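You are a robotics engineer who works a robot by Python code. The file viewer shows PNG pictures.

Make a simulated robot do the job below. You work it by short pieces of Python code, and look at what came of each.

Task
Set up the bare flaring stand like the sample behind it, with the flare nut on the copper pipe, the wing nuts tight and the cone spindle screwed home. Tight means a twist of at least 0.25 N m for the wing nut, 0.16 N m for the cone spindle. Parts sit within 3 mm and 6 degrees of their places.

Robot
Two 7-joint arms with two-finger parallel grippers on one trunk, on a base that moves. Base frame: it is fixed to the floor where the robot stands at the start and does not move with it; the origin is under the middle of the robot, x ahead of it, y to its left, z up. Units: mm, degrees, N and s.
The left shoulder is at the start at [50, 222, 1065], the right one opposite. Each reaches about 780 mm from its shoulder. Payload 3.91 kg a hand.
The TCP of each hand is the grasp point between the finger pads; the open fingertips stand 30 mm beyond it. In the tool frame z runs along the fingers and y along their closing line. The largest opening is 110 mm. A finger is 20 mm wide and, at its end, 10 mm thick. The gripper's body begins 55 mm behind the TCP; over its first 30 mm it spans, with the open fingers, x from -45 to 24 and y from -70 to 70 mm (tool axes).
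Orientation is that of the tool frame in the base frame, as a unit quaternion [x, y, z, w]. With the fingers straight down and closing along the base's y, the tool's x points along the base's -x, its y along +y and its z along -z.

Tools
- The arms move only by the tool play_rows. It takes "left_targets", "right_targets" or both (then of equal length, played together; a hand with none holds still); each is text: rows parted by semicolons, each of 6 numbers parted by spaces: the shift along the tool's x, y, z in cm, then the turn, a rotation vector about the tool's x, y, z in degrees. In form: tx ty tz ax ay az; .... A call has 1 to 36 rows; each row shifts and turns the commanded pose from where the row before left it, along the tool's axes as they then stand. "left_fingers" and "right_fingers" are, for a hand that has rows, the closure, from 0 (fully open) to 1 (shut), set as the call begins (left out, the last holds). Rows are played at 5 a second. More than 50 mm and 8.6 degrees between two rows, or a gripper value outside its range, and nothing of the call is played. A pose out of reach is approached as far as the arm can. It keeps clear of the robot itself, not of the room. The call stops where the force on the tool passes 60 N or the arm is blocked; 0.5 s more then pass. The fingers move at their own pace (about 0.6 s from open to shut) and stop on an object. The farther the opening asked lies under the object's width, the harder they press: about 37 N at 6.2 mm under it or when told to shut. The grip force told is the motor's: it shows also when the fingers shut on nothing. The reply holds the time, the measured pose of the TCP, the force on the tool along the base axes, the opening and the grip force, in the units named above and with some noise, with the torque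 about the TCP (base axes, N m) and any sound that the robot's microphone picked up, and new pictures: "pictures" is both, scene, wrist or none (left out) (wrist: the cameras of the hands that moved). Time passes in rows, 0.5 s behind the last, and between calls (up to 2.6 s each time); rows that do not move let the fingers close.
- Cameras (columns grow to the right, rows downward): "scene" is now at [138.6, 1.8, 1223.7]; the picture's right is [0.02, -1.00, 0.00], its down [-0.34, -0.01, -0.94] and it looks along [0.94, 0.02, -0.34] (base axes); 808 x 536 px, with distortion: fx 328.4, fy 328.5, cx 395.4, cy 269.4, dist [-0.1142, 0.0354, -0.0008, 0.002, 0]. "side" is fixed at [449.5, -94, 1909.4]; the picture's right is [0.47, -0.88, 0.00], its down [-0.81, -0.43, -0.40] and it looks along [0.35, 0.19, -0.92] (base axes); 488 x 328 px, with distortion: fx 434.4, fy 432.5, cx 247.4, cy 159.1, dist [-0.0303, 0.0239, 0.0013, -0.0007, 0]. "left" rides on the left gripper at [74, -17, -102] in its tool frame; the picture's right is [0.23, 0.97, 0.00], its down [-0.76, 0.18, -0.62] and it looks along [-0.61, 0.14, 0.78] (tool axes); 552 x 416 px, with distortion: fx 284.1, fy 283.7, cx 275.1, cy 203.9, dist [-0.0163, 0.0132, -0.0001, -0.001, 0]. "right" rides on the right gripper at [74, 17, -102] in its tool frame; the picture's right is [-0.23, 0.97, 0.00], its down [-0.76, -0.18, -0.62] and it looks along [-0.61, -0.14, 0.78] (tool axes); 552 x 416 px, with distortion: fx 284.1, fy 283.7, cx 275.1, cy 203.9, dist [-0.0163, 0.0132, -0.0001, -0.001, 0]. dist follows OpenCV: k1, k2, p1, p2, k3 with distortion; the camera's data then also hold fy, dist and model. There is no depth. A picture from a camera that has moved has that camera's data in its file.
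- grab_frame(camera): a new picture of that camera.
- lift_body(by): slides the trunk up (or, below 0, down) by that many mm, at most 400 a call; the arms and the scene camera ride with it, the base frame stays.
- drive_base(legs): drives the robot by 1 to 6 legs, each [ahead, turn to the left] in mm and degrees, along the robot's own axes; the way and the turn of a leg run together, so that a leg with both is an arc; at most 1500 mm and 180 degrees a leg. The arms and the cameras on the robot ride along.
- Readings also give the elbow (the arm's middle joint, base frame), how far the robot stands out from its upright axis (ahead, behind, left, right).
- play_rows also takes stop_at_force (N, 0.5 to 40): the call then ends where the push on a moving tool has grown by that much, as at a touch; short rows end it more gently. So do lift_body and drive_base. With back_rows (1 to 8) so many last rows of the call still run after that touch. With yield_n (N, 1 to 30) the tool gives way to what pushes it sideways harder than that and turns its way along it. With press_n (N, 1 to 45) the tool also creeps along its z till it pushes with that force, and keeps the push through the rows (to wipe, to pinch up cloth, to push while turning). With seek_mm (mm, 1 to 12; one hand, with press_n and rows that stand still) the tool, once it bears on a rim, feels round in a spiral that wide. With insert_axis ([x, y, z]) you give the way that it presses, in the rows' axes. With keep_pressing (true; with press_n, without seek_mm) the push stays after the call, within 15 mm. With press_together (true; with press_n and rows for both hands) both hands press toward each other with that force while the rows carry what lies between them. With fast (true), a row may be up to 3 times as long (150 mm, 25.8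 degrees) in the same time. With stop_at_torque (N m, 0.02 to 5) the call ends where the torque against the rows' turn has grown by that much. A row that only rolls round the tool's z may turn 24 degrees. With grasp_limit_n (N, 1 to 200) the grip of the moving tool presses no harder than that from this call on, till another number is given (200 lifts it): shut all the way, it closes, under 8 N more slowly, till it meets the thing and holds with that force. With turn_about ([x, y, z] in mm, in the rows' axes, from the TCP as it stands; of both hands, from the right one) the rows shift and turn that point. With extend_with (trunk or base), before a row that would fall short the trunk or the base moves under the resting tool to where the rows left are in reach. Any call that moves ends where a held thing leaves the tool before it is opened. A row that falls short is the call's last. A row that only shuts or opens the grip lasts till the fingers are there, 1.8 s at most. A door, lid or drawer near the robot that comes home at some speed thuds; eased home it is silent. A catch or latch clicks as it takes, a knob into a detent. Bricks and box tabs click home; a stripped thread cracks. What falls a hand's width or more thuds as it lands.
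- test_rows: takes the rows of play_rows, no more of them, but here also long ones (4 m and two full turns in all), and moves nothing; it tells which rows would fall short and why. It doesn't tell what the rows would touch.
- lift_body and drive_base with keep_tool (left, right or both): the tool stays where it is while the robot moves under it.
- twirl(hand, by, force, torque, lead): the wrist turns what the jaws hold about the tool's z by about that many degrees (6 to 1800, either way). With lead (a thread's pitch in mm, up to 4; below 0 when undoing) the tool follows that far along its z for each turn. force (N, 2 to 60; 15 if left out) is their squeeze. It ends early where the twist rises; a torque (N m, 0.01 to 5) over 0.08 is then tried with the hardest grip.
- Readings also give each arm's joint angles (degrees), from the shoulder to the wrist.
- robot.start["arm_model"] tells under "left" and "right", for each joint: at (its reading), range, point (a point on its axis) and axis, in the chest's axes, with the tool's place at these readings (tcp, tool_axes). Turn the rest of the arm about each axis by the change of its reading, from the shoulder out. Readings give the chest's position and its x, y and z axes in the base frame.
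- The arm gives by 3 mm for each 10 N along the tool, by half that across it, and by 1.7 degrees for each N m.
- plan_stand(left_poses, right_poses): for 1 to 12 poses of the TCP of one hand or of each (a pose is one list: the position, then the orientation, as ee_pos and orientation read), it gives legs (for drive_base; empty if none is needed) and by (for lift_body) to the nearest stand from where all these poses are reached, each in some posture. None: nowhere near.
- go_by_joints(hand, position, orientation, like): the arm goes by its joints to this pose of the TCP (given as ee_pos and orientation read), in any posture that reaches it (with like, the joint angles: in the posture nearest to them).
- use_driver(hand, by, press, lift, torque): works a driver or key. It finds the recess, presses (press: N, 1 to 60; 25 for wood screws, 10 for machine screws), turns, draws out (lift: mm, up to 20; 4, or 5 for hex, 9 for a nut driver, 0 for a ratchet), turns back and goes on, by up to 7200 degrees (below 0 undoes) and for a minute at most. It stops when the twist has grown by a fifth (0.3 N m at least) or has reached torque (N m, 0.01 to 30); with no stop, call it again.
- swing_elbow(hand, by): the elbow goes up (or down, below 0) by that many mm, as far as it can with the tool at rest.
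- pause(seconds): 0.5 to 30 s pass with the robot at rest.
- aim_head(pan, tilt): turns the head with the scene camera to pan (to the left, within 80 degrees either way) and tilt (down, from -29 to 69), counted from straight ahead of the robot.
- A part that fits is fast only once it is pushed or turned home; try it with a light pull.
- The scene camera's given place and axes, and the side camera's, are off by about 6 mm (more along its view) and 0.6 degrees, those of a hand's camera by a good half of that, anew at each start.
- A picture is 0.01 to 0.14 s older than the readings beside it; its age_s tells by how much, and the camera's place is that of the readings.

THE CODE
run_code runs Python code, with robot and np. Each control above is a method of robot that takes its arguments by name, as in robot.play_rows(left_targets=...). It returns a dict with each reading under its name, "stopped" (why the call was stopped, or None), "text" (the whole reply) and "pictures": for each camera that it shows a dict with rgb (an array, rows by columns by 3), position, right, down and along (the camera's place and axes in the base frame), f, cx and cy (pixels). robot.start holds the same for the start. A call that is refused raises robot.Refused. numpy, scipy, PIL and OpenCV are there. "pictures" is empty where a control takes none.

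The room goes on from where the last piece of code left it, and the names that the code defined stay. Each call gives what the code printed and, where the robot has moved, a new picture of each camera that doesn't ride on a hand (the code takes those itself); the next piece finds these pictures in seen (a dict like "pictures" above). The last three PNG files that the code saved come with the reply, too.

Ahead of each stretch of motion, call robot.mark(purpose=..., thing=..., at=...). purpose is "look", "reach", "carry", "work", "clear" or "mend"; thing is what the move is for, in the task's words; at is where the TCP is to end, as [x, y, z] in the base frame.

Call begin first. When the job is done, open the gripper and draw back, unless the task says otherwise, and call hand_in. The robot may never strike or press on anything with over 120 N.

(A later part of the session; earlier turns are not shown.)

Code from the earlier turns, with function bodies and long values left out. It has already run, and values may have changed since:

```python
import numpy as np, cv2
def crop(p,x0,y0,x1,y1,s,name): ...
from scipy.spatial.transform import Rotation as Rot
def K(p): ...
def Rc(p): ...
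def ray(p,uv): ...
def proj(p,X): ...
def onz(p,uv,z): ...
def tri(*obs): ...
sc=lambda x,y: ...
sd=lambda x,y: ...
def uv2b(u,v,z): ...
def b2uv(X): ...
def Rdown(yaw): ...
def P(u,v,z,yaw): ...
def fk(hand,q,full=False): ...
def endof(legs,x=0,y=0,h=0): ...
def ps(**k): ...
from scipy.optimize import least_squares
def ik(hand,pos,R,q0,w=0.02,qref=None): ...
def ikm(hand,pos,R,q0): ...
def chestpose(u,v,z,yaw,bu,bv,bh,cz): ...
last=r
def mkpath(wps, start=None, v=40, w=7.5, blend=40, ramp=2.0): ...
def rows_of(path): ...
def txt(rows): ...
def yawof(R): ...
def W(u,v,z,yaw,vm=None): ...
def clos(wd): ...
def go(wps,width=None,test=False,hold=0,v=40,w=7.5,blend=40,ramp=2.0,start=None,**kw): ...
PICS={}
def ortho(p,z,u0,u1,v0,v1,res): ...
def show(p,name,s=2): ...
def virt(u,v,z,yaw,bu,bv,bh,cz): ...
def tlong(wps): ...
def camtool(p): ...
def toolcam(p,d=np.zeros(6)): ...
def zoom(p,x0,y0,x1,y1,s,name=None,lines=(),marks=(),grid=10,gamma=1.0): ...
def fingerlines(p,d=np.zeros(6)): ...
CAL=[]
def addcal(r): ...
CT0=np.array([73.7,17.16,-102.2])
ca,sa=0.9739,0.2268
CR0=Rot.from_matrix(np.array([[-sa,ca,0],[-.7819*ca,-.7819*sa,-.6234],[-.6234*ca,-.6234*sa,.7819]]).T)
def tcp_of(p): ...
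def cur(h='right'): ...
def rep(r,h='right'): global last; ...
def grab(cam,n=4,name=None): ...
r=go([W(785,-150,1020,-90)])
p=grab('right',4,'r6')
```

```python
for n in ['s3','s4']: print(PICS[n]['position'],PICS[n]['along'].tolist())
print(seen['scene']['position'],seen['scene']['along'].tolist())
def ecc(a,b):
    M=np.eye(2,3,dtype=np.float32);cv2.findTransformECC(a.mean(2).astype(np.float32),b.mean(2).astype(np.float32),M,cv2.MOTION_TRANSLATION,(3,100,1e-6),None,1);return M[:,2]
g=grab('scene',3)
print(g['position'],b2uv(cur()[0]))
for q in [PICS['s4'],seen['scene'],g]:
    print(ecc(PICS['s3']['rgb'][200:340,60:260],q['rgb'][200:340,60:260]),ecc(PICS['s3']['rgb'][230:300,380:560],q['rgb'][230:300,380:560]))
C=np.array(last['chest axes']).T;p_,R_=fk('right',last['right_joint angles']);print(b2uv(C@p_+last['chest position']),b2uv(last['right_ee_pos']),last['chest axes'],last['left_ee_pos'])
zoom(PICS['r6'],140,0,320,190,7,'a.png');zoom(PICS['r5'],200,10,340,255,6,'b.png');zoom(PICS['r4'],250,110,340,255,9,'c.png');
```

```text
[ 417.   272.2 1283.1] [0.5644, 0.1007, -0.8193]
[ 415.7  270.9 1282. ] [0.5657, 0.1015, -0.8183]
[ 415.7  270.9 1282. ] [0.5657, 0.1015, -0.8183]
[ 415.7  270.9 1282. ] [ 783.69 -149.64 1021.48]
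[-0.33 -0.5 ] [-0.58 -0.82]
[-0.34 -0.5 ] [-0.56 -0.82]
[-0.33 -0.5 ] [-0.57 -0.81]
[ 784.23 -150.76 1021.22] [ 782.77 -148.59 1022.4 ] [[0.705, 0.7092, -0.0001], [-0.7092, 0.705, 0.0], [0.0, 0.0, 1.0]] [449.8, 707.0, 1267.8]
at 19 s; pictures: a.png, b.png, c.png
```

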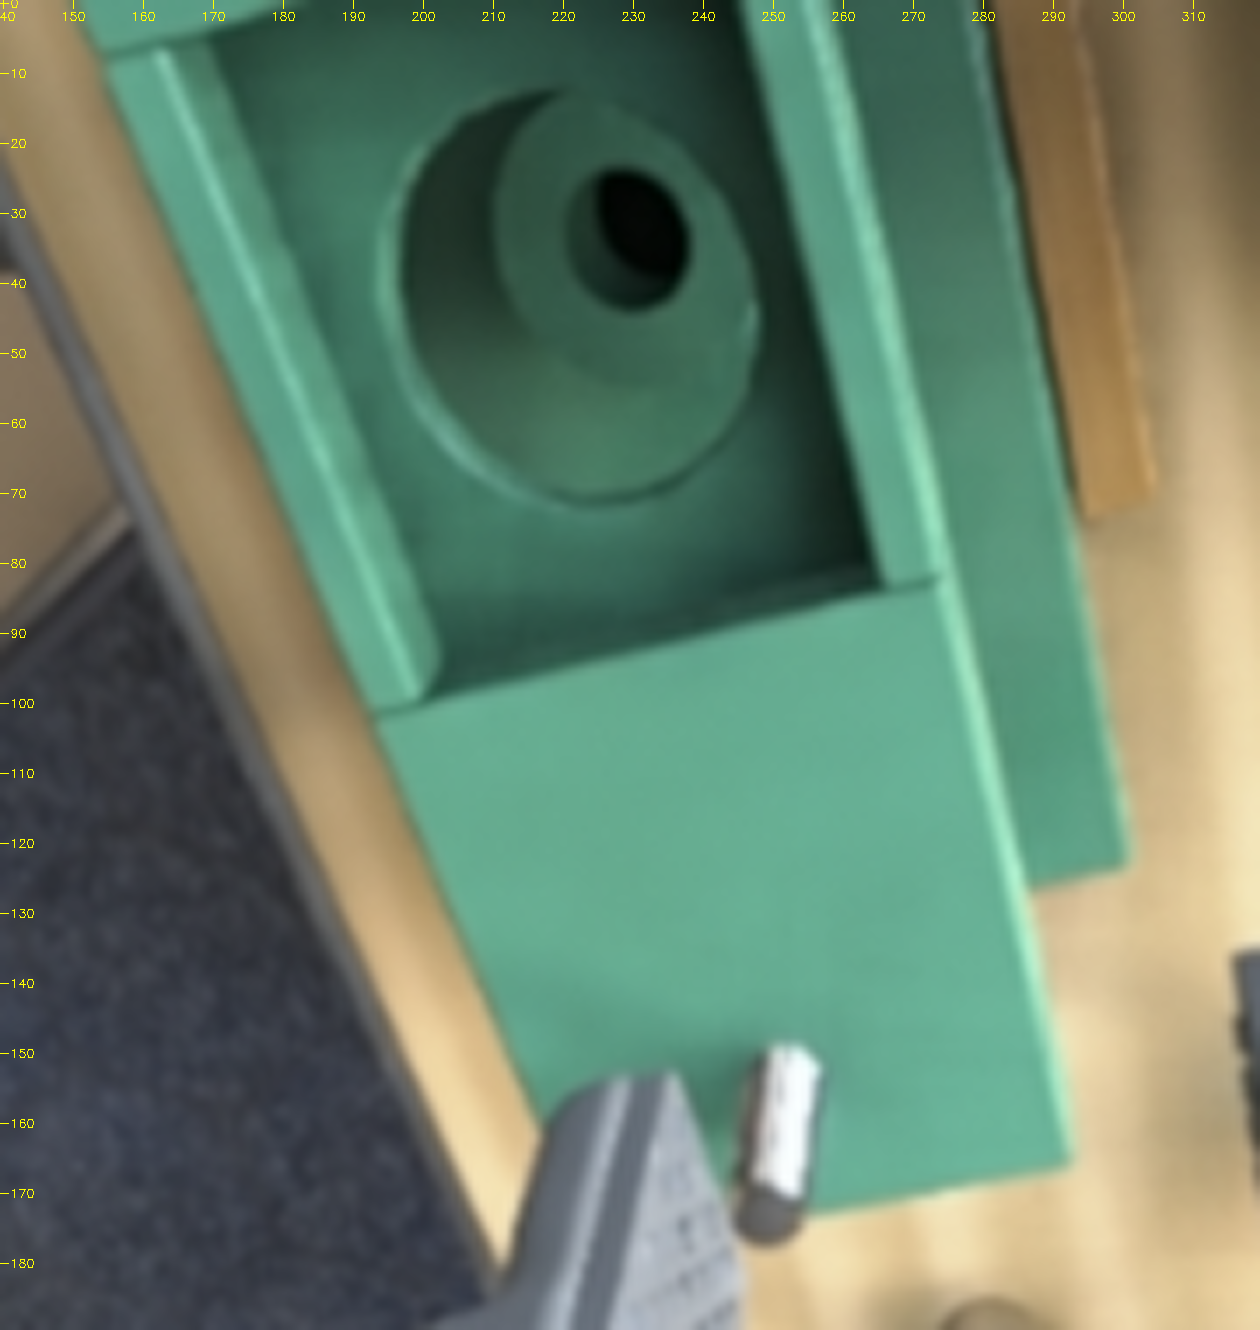

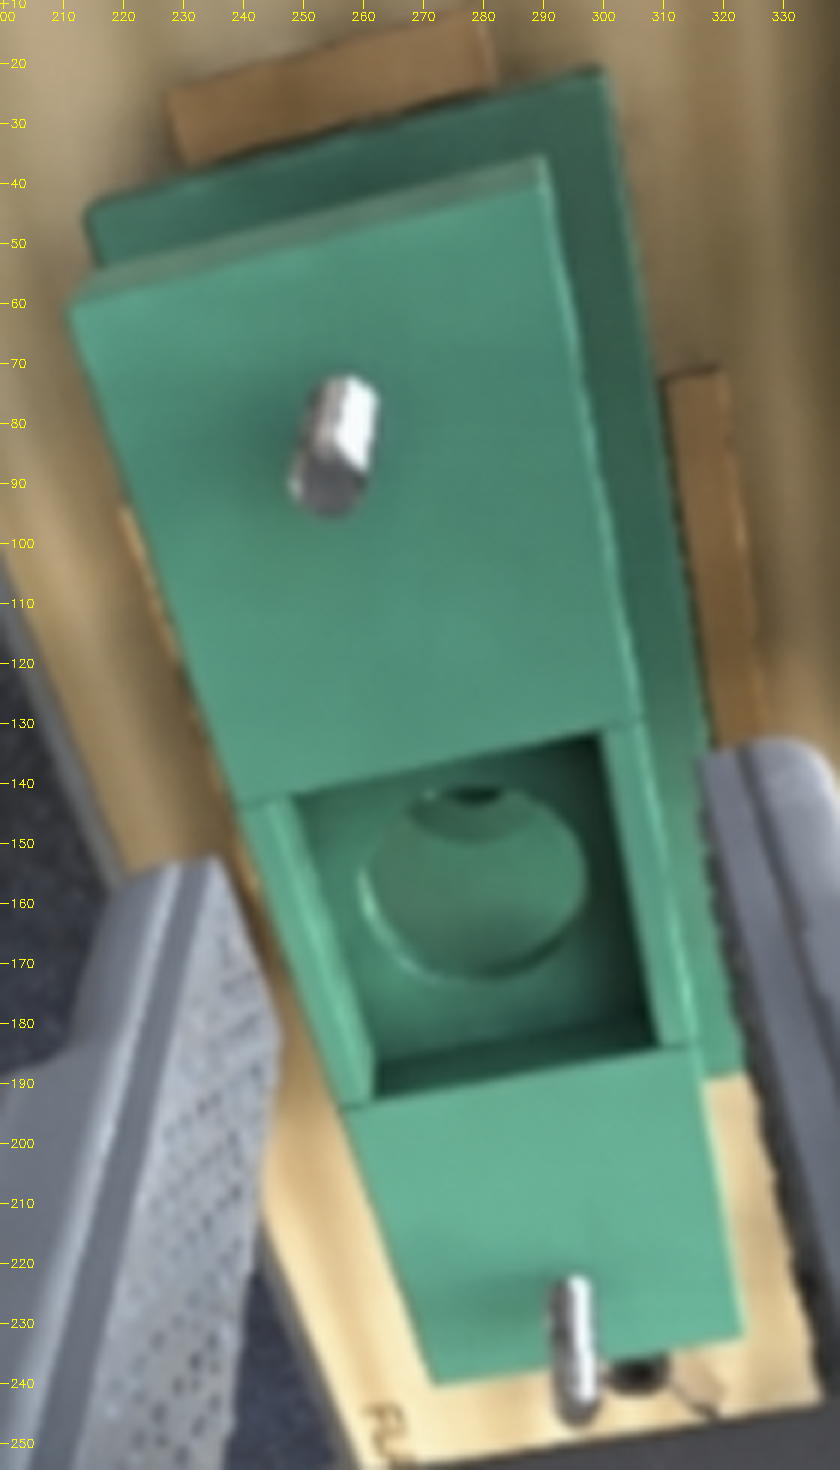

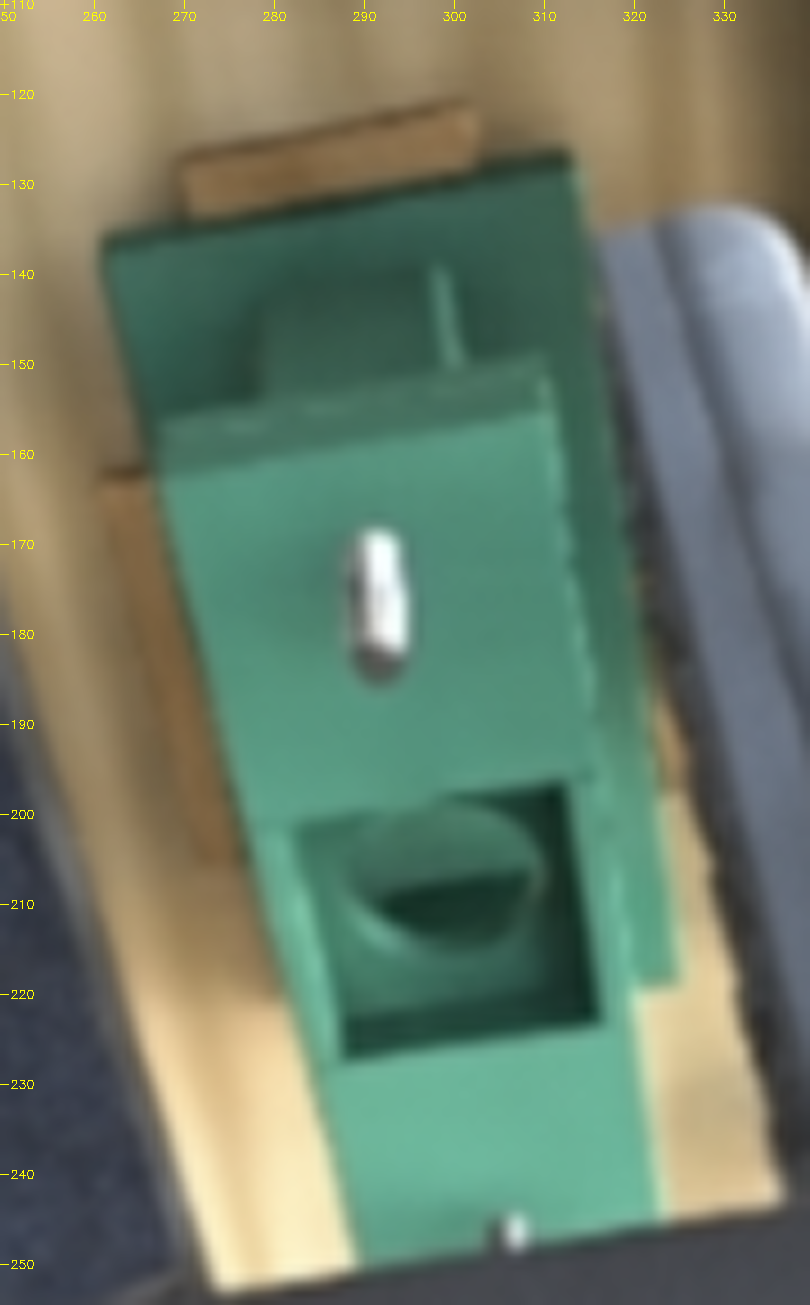

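```python
for X in [uv2b(762,-60,890),uv2b(800,330,840)]: print(proj(PICS['s4'],X)-proj(PICS['s3'],X))
def Z(x0,y0,s): return lambda x,y:(x0+(x+.5)/s-.5,y0+(y+.5)/s-.5)
z6=Z(140,0,7);z5=Z(200,10,6);z4=Z(250,110,9);z3=Z(350,115,5)
OBS={}
def ob(n,**k):
    for a,b in k.items(): OBS.setdefault(a,{})[n]=b
ob('r6',pFR=z6(423,703),pBR=z6(885,588),tBR=z6(1074,1163),pFL=z6(165,50),bBR=z6(1133,866),sR=z6(768,1216),eFR=z6(373,714))
ob('r5',pFR=z5(373,1101),pBR=z5(662,1047),tBR=z5(745,1336),pFL=z5(291,795),pBL=z5(601,730),tFR=z5(433,1387),tFL=z5(66,310),tBL=z5(548,185),bBR=z5(748,1072),sR=z5(577,1410),sL=z5(328,486),eFR=z5(338,1108))
ob('r4',pFR=z4(342,1062),pBR=z4(604,1023),pFL=z4(292,828),pBL=z4(568,782),tFL=z4(158,478),tBL=z4(555,408),bBR=z4(681,985),sL=z4(379,667))
for a,o in OBS.items():
    if len(o)>1:
        X,e=tri(*[(PICS[n],uv) for n,uv in o.items()])
        def alt(p):
            q=dict(p);q['position']=p['position']+p['read'][0]-p['tcp'][0];return q
        X2,e2=tri(*[(alt(PICS[n]),uv) for n,uv in o.items()])
        print(a,b2uv(X),np.round(e,2),b2uv(X2),np.round(e2,2))
```

```text
[[-0.49 -0.75]]
[[-0.41 -0.47]]
pFR [ 737.94 -126.62  931.75] [0.56 1.23 1.68] [ 738.73 -124.13  937.96] [0.51 0.44 0.84]
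pBR [ 782.95 -127.2   930.85] [0.33 1.36 1.12] [ 782.94 -124.37  937.61] [0.39 0.56 0.58]
tBR [ 787.51 -190.98  932.19] [0.66 0.66] [ 787.56 -186.16  939.13] [0.09 0.09]
pFL [739.74 -73.6  933.71] [1.46 0.73 1.43] [740.3  -72.44 938.99] [1.51 0.92 0.66]
bBR [ 799.49 -192.62  853.12] [0.92 2.11 1.2 ] [ 799.11 -187.78  862.28] [0.36 1.2  0.84]
sR [ 759.44 -173.64  959.48] [0.47 0.47] [ 760.27 -169.2   965.85] [0.1 0.1]
eFR [ 732.51 -126.11  933.94] [0.52 0.52] [ 733.45 -123.86  939.04] [0.18 0.18]
pBL [783.16 -78.02 926.24] [0.87 0.87] [783.34 -74.33 935.57] [0.31 0.31]
tFL [732.07 -11.58 926.83] [1.31 1.31] [733.01 -10.48 933.51] [0.58 0.58]
tBL [789.35 -12.48 924.91] [1.16 1.16] [789.4  -11.04 932.65] [0.65 0.65]
sL [760.07 -30.02 955.98] [0.92 0.92] [760.69 -28.24 963.14] [0.26 0.26]
at 19 s; pictures: none, as the robot has not moved
```

```python
ob('s3',pFR=z3(962,621),pBR=z3(900,503),pFL=z3(787,645),pBL=z3(730,522),tFR=z3(1180,605),tFL=z3(558,688),tBL=z3(503,535),sL=z3(611,531),sR=z3(1115,475))
zs2=Z(150,70,5)
ob('s2',pFR=zs2(753,425),pBR=zs2(712,362),pFL=zs2(608,473),pBL=zs2(573,407),tFR=zs2(930,377),tBR=zs2(874,308),tFL=zs2(425,548),sL=zs2(427,415),sR=zs2(840,288))
zf3=Z(190,115,7);zf0=Z(100,100,4)
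FOBS=[(40.3,-1,10,zf3(326,264)),(40.3,-1,-10,zf3(404,475)),(40.3,1,10,zf3(881,145)),(110,-1,10,zf0(302,264)),(110,-1,-10,zf0(360,376)),(110,1,10,zf0(1144,93)),(110,1,-10,zf0(1144,228))]
FLINE=[(40.3,-1,10,zf3(143,1035)),(40.3,1,10,zf3(1068,890)),(110,-1,10,zf0(66,708)),(110,-1,-10,zf0(240,683)),(110,1,-10,zf0(1322,508))]
def cc(p,d=None,ds=None,al=0):
    q=dict(p)
    if p['cam']=='right':
        d=DH if d is None else d;P_,R_=p['tcp'];P_=P_+al*(p['read'][0]-P_)
        M=(R_*Rot.from_rotvec(np.radians(d[3:]))*CR0).as_matrix();q['position']=P_+R_.apply(CT0+d[:3])
    elif p['cam']=='scene':
        ds=DS if ds is None else ds;R_=Rot.from_matrix(Rc(p).T);M=(R_*Rot.from_rotvec(np.radians(ds[3:]))).as_matrix();q['position']=p['position']+R_.apply(ds[:3])
    else: return q
    q['right'],q['down'],q['along']=M.T;return q
def BA(al,usef=True,verbose=True):
    names=[a for a in OBS if len(OBS[a])>1]
    x0=np.r_[np.zeros(15),np.concatenate([tri(*[(PICS[n],uv) for n,uv in OBS[a].items()])[0] for a in names])]
    def f(x):
        cams={n:cc(PICS[n],x[:6],x[6:12],al) for n in set(k for a in names for k in OBS[a])};res=[]
        for i,a in enumerate(names):
            for n,uv in OBS[a].items(): res+=list((proj(cams[n],x[15+3*i:18+3*i])[0]-uv)/.4)
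        nw=len(res)
        if usef:
            q=toolcam(PICS['r3'],x[:6])
            for w,s,xx,uv in FOBS: res+=list((proj(q,[xx*(1+x[13]/10),s*(w/2+x[12]),30+x[14]])[0]-uv)/.4)
            for w,s,xx,uv in FLINE:
                a_,b_=proj(q,[[xx*(1+x[13]/10),s*(w/2+x[12]),z] for z in (0,-35)]);t=(b_-a_)/np.linalg.norm(b_-a_);e=np.array(uv)-a_;res.append((t[0]*e[1]-t[1]*e[0])/.4)
        f.nw=nw;f.nf=len(res)
        return np.r_[res,x[:3]/2.5,x[3:6]/.35,x[6:9]/5,x[9:12]/.6,x[12]/.7,x[13]/.5,x[14]/.5]
    s=least_squares(f,x0);sd_=np.sqrt(np.diag(np.linalg.inv(s.jac.T@s.jac)))
    print('al',al,'cost',s.cost,'rms world',np.sqrt(np.mean(s.fun[:f.nw]**2))*.4,'finger',s.fun[f.nw:f.nf]*.4);print(s.x[:15],sd_[:15])
    PT={a:s.x[15+3*i:18+3*i] for i,a in enumerate(names)}
    if verbose:
        for a in PT: print(a,b2uv(PT[a]))
    return s.x,PT
x,PT=BA(1);x,PT=BA(0);DH=x[:6];DS=x[6:12]
```

```text
al 1 cost 74.85705759418181 rms world 0.40193217189884667 finger [-0.28  0.45 -0.69  0.22  0.47  0.7  -0.01 -0.1   0.24 -0.03  0.77 -1.55
  0.36 -0.77  0.75 -0.31 -0.04 -0.12 -1.18]
[ 2.63 -1.11 -1.61  0.3  -0.28  0.01  5.81  1.8  10.45  0.18 -0.55  0.29
  1.13 -0.15 -0.02] [0.29 0.14 0.65 0.06 0.08 0.05 1.5  2.38 1.12 0.28 0.16 0.1  0.13 0.08
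 0.49]
pFR [ 736.5  -122.27  941.3 ]
pBR [ 780.68 -122.02  941.71]
tBR [ 785.38 -185.3   940.32]
pFL [737.39 -71.02 941.18]
bBR [ 796.38 -185.09  867.24]
sR [ 758.28 -167.49  968.04]
eFR [ 731.53 -121.97  941.79]
pBL [780.87 -70.84 941.71]
tFR [ 730.9  -185.33  941.74]
tFL [731.62  -7.85 940.73]
tBL [786.74  -8.3  939.72]
sL [758.84 -25.21 968.86]
al 0 cost 116.46096872263625 rms world 0.5219570357524667 finger [-0.38  0.33 -0.78  0.08  0.72  0.68 -0.14 -0.33  0.15 -0.3   1.16 -1.45
  0.61 -0.67  0.74 -0.52  0.18 -0.12 -1.6 ]
[ 3.3  -0.96 -1.15  0.42 -0.59 -0.06  3.66  5.79 12.65  0.36 -0.12  0.35
  1.2  -0.13 -0.07] [0.29 0.15 0.65 0.06 0.09 0.05 1.51 2.38 1.12 0.28 0.16 0.1  0.13 0.08
 0.49]
pFR [ 735.92 -124.6   937.18]
pBR [ 780.68 -124.44  937.3 ]
tBR [ 785.5  -188.57  936.31]
pFL [736.85 -72.59 937.13]
bBR [ 796.5  -189.13  861.62]
sR [ 757.98 -170.54  964.08]
eFR [ 730.73 -124.46  937.43]
pBL [780.3  -72.72 937.51]
tFR [ 729.76 -187.69  938.45]
tFL [730.67  -9.18 936.66]
tBL [786.1   -9.61 935.46]
sL [758.07 -26.59 964.73]
at 19 s; pictures: none, as the robot has not moved
```

```python
ref=PICS['r6'];Xs=PT['pBR']
for i in range(6):
    r=robot.pause(seconds=0.5);last=r;p=grab('right',1)
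    print(r['clock'],'read',b2uv(r['right_ee_pos']),'cam',b2uv(p['tcp'][0]),'chest',b2uv(r['chest position']),'L',r['left_ee_pos'],'pred',(proj(p,Xs)-proj(ref,Xs))[0],'obs',ecc(ref['rgb'][20:130,200:310],p['rgb'][20:130,200:310]),p['age_s'],r['right_joint angles'])
```

```text
19.8 read [ 783.45 -149.99 1021.1 ] cam [ 782.61 -150.38 1021.99] chest [ 371.43  112.72 1177.1 ] L [449.8, 707.0, 1267.8] pred [ 1.38 -2.01] obs [ 0.55 -0.07] 0.031 [123.2, 107.3, -109.4, 129.7, -89.3, 105.8, -39.7]
20.3 read [ 783.52 -149.81 1021.2 ] cam [ 782.59 -150.25 1022.08] chest [ 371.43  112.72 1177.1 ] L [449.8, 707.0, 1267.8] pred [ 1.45 -1.83] obs [0.52 0.09] 0.042 [123.2, 107.3, -109.4, 129.7, -89.3, 105.8, -39.7]
20.8 read [ 783.52 -149.81 1021.2 ] cam [ 782.69 -150.28 1022.08] chest [ 371.43  112.72 1177.1 ] L [449.8, 707.0, 1267.8] pred [ 1.29 -1.85] obs [0.47 0.08] 0.053 [123.2, 107.3, -109.4, 129.7, -89.3, 105.8, -39.7]
21.3 read [ 783.52 -149.81 1021.2 ] cam [ 782.68 -150.29 1022.08] chest [ 371.43  112.72 1177.1 ] L [449.8, 707.0, 1267.8] pred [ 1.29 -1.89] obs [0.49 0.07] 0.031 [123.2, 107.3, -109.4, 129.7, -89.3, 105.8, -39.7]
21.8 read [ 783.52 -149.81 1021.2 ] cam [ 782.58 -150.24 1022.08] chest [ 371.43  112.72 1177.1 ] L [449.8, 707.0, 1267.8] pred [ 1.48 -1.83] obs [0.53 0.09] 0.042 [123.2, 107.3, -109.4, 129.7, -89.3, 105.8, -39.7]
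22.3 read [ 783.48 -149.9  1021.2 ] cam [ 782.67 -150.28 1022.08] chest [ 371.43  112.72 1177.1 ] L [449.8, 707.0, 1267.8] pred [ 1.33 -1.85] obs [0.53 0.07] 0.053 [123.2, 107.3, -109.4, 129.7, -89.3, 105.8, -39.7]
at 22 s; pictures: scene, side
```

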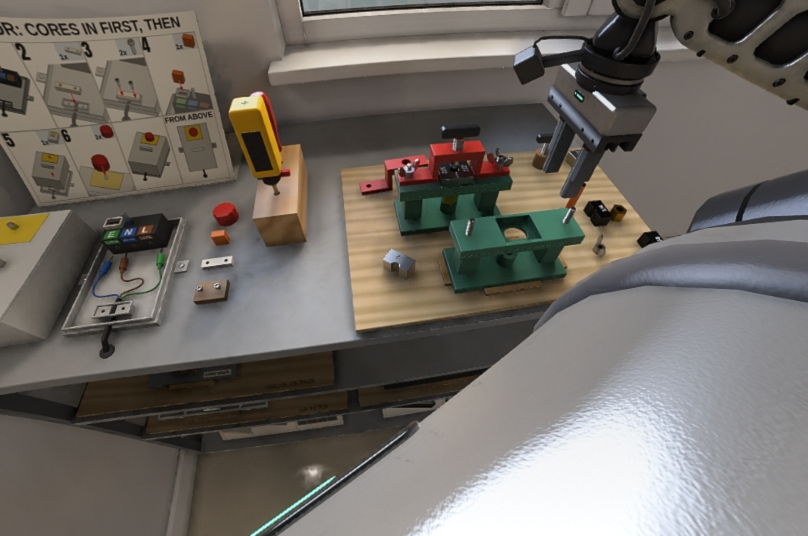

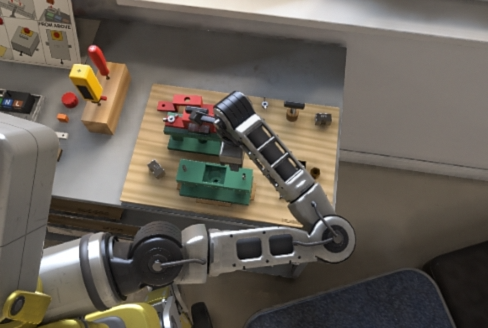

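```python
ob('s3',pipe=z3(1163,347));ob('s2',pipe=zs2(951,213))
ob('s0',pipe=sc(764,234),sL=sc(385,284),sR=sc(673,248),tFL=sc(358,365),tFR=sc(721,316),tBR=sc(703,278),tBL=sc(356,318))
PD={}
def cc(p,d=None,ds=None,e=None):
    if isinstance(p,str):
        if e is None: e=PD.get(p)
        p=PICS[p]
    e=np.zeros(6) if e is None else e
    q=dict(p);E=Rot.from_rotvec(np.radians(e[3:]))
    if p['cam']=='right':
        d=DH if d is None else d
        if 'mean' not in p: p['mean']=((p['tcp'][0]+p['read'][0])/2,Rot.concatenate([p['tcp'][1],p['read'][1]]).mean())
        P_,R_=p['mean'];P_=P_+e[:3];R_=E*R_;q['T']=(P_,R_)
        M=(R_*Rot.from_rotvec(np.radians(d[3:]))*CR0).as_matrix();q['position']=P_+R_.apply(CT0+d[:3])
    elif p['cam']=='scene':
        ds=DS if ds is None else ds;R_=E*Rot.from_matrix(Rc(p).T);M=(R_*Rot.from_rotvec(np.radians(ds[3:]))).as_matrix();q['position']=p['position']+e[:3]+R_.apply(ds[:3])
    else: return q
    q['right'],q['down'],q['along']=M.T;return q
def proj(p,X):
    X=np.atleast_2d(np.array(X,float));c=(X-p['position'])@Rc(p).T;x=c[:,0]/c[:,2];y=c[:,1]/c[:,2];r2=x*x+y*y;k1,k2,p1,p2,_=p['dist'];d=1+k1*r2+k2*r2*r2
    return np.c_[(x*d+2*p1*x*y+p2*(r2+2*x*x))*p['f']+p['cx'],(y*d+p1*(r2+2*y*y)+2*p2*x*y)*p['fy']+p['cy']]
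def fres(d,g):
    q=toolcam(PICS['r3'],d);res=[]
    for w,s,xx,uv in FOBS: res+=list((proj(q,[xx*(1+g[1]/10),s*(w/2+g[0]),30+g[2]])[0]-uv)/.5)
    for w,s,xx,uv in FLINE:
        a_,b_=proj(q,[[xx*(1+g[1]/10),s*(w/2+g[0]),z] for z in (0,-35)]);t=(b_-a_)/np.linalg.norm(b_-a_);e=np.array(uv)-a_;res.append((t[0]*e[1]-t[1]*e[0])/.5)
    return np.r_[res,g/[1,.5,.5]]
def BA(verbose=True):
    global DH,DS,PT,FG
    names=[a for a in OBS if len(OBS[a])>1];pn=sorted(set(k for a in names for k in OBS[a]));o=15+6*len(pn)
    x0=np.r_[np.zeros(o),np.concatenate([tri(*[(PICS[n],uv) for n,uv in OBS[a].items()])[0] for a in names])]
    def f(x):
        res=[];pri=[];X=x[o:].reshape(-1,3)
        for j,n in enumerate(pn):
            e=x[15+6*j:21+6*j];c=cc(n,x[:6],x[6:12],e);ii=[i for i,a in enumerate(names) if n in OBS[a]]
            res+=list(((proj(c,X[ii])-np.array([OBS[names[i]][n] for i in ii]))/.4).ravel())
            k=1 if c['cam']=='right' else 1.4;pri+=list(e/np.array([.75]*3+[.07]*3)/k)
        f.nw=len(res)
        return np.r_[res,fres(x[:6],x[12:15]),pri,x[:3]/2.5,x[3:6]/.3,x[6:9]/[5,5,8],x[9:12]/.5]
    s=least_squares(f,x0);sd_=np.sqrt(np.diag(np.linalg.inv(s.jac.T@s.jac)));x=s.x
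    print('cost',s.cost,'rms',np.sqrt(np.mean(s.fun[:f.nw]**2))*.4,'finger',fres(x[:6],x[12:15])*.5);print(x[:15],sd_[:15])
    DH=x[:6];DS=x[6:12];FG=x[12:15];PT={a:x[o+3*i:o+3+3*i] for i,a in enumerate(names)}
    for j,n in enumerate(pn): PD[n]=x[15+6*j:21+6*j]
    if verbose:
        for i,a in enumerate(PT): print(a,b2uv(PT[a]),sd_[o+3*i:o+3+3*i])
        for n in pn: print(n,PD[n])
BA()
```

```text
cost 59.33691892724283 rms 0.33052238175092297 finger [-0.15  0.46 -0.61  0.28  0.33  0.78  0.04 -0.08  0.22  0.05  0.57 -1.46
  0.18 -0.67  0.87 -0.11 -0.33 -0.25 -1.    0.53 -0.16  0.08]
[ 2.14 -1.39 -1.75  0.2  -0.07 -0.04  3.17  3.29 11.92  0.2  -0.25  0.43
  1.05 -0.16  0.08] [0.39 0.27 0.73 0.09 0.14 0.1  1.91 2.48 1.89 0.25 0.18 0.19 0.16 0.1
 0.49]
pFR [ 736.69 -123.4   937.64] [0.57 0.83 1.24]
pBR [ 781.29 -123.29  937.8 ] [0.59 0.81 1.3 ]
tBR [ 786.17 -187.67  935.85] [0.7  1.02 1.36]
pFL [737.46 -71.7  937.53] [0.55 0.71 1.19]
bBR [ 797.45 -187.28  861.52] [0.86 1.46 2.45]
sR [ 758.75 -168.87  964.92] [0.6  0.94 1.19]
eFR [ 731.26 -123.61  937.03] [0.61 0.98 1.62]
pBL [781.24 -71.26 938.21] [0.6  0.76 1.33]
tFR [ 731.04 -186.46  938.09] [0.72 1.02 1.28]
tFL [731.38  -7.57 937.86] [0.57 0.67 1.26]
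tBL [786.89  -7.56 937.63] [0.57 0.66 1.39]
sL [758.75 -25.09 965.98] [0.53 0.66 1.21]
pipe [ 833.84 -237.63  937.31] [1.97 1.2  1.76]
r4 [-0.41 -0.88  0.28 -0.02  0.02 -0.  ]
r5 [ 0.06  1.16  0.73  0.02 -0.02  0.08]
r6 [ 0.4  -0.28 -1.03 -0.04 -0.01 -0.08]
s0 [ 0.38  0.01  0.38  0.01 -0.05 -0.01]
s2 [-0.67  0.13 -0.12 -0.02  0.03  0.01]
s3 [ 0.18 -0.13 -0.22  0.03  0.02 -0.01]
at 22 s; pictures: none, as the robot has not moved
```

```python
def cur(h='right'):
    p,R=tcp_of(robot.grab_frame(camera='right')['pictures']['right'])
    return (p+np.array(last['right_ee_pos']))/2,Rot.concatenate([R,Rot.from_quat(last['right_orientation'])]).mean()
r=go([W(834,-238,985,-90)],width=32)
p=grab('right',4,'r7');show(p,'a.png',3);grab('scene',3,'s5');zoom(PICS['s5'],520,90,680,270,7,'b.png');
```

```text
t 23.7 uvz [ 836.16 -236.46  984.09] read-cam [-0.43 -0.88  0.11] yaw -89.61 zax [0.17 0.09] F [-0.63  0.01  0.6 ] T [ 0.01 -0.    0.03] w 32.7 gf 0.1 q [115.3, 109.8, -108.9, 111.0, -96.1, 97.5, -62.2] chest [313.9, 229.5, 1179.0] stopped None
   > right joints allow a turn about the tool's z of: [230.0, -110.0]
at 24 s; pictures: scene, side, a.png, b.png
```

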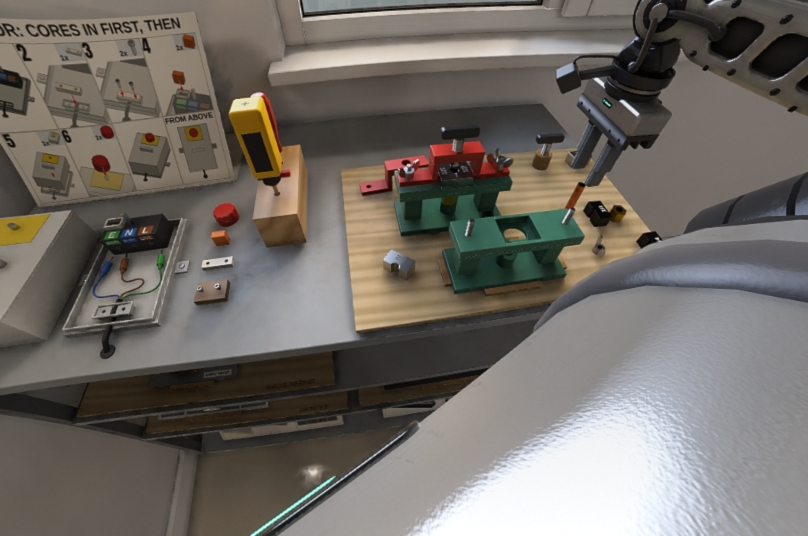

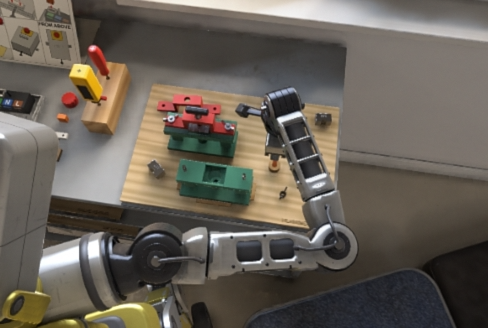

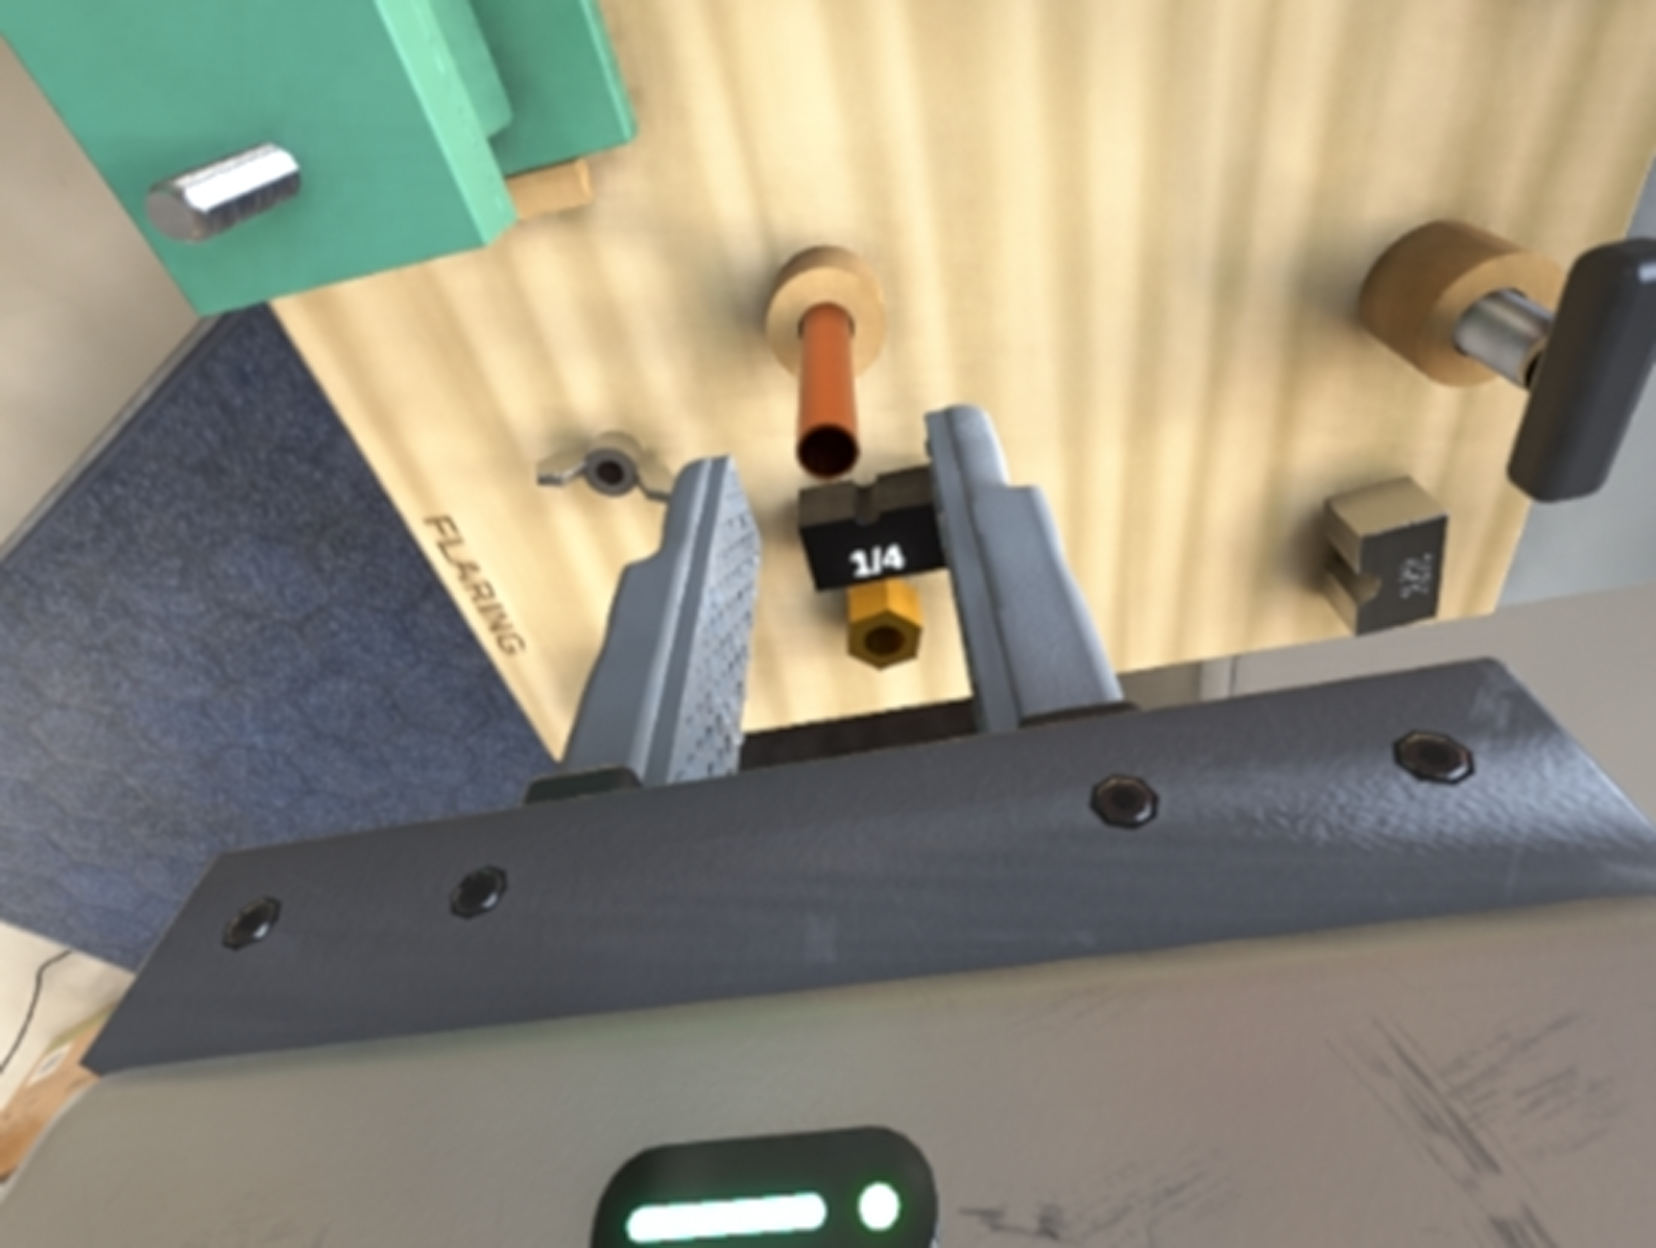

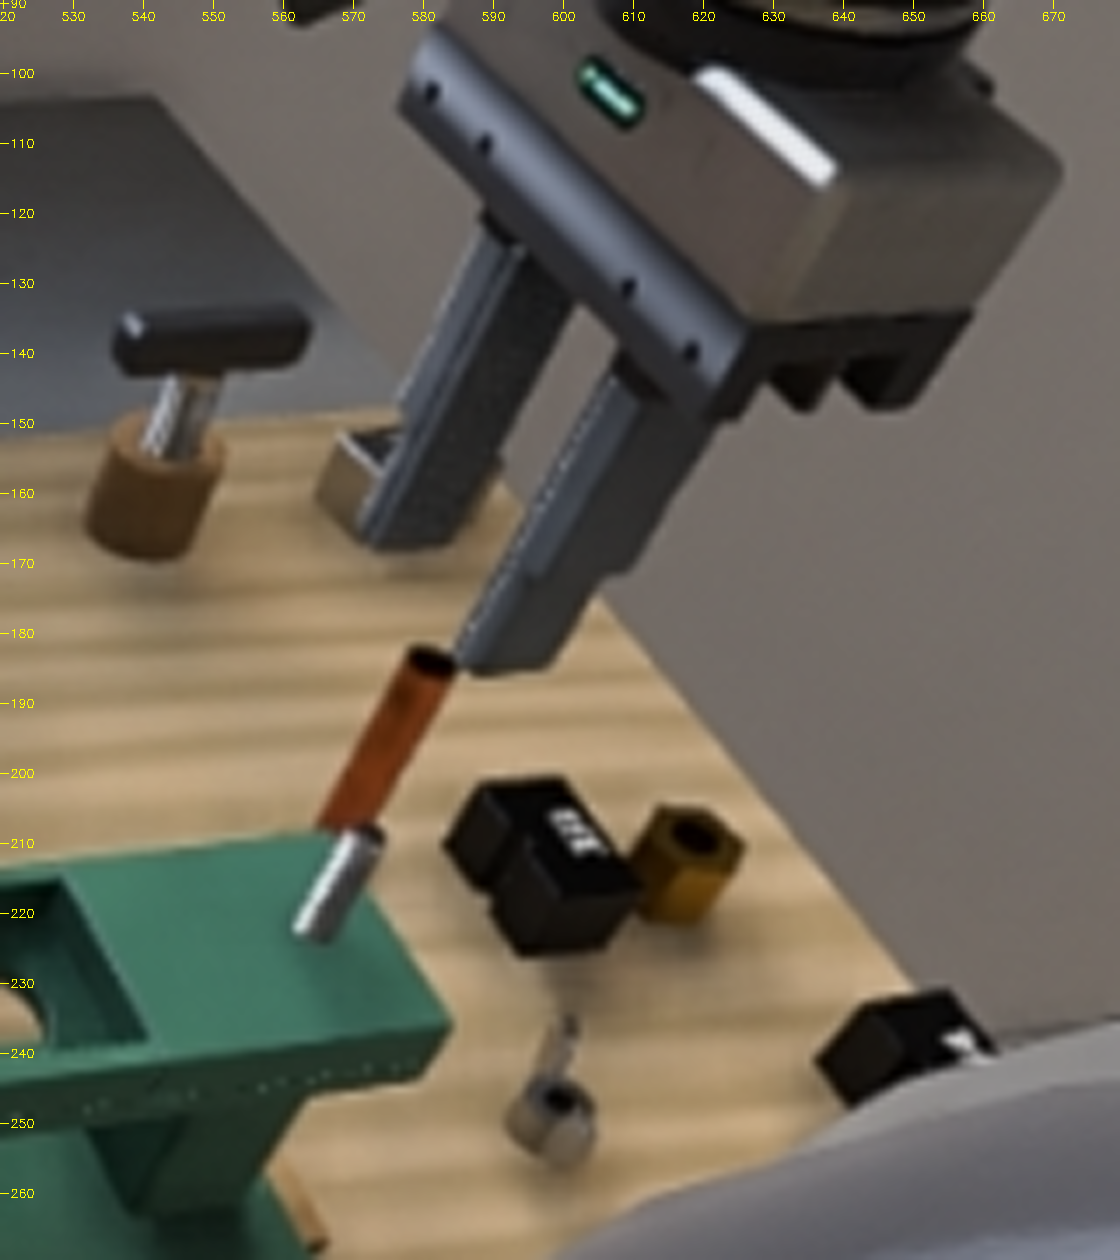

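```python
zoom(PICS['r7'],230,70,330,235,8,'a.png');zoom(PICS['r7'],30,20,230,180,7,'b.png');zoom(PICS['r7'],430,60,552,225,8,'c.png');
```

```text
at 24 s; pictures: a.png, b.png, c.png
```

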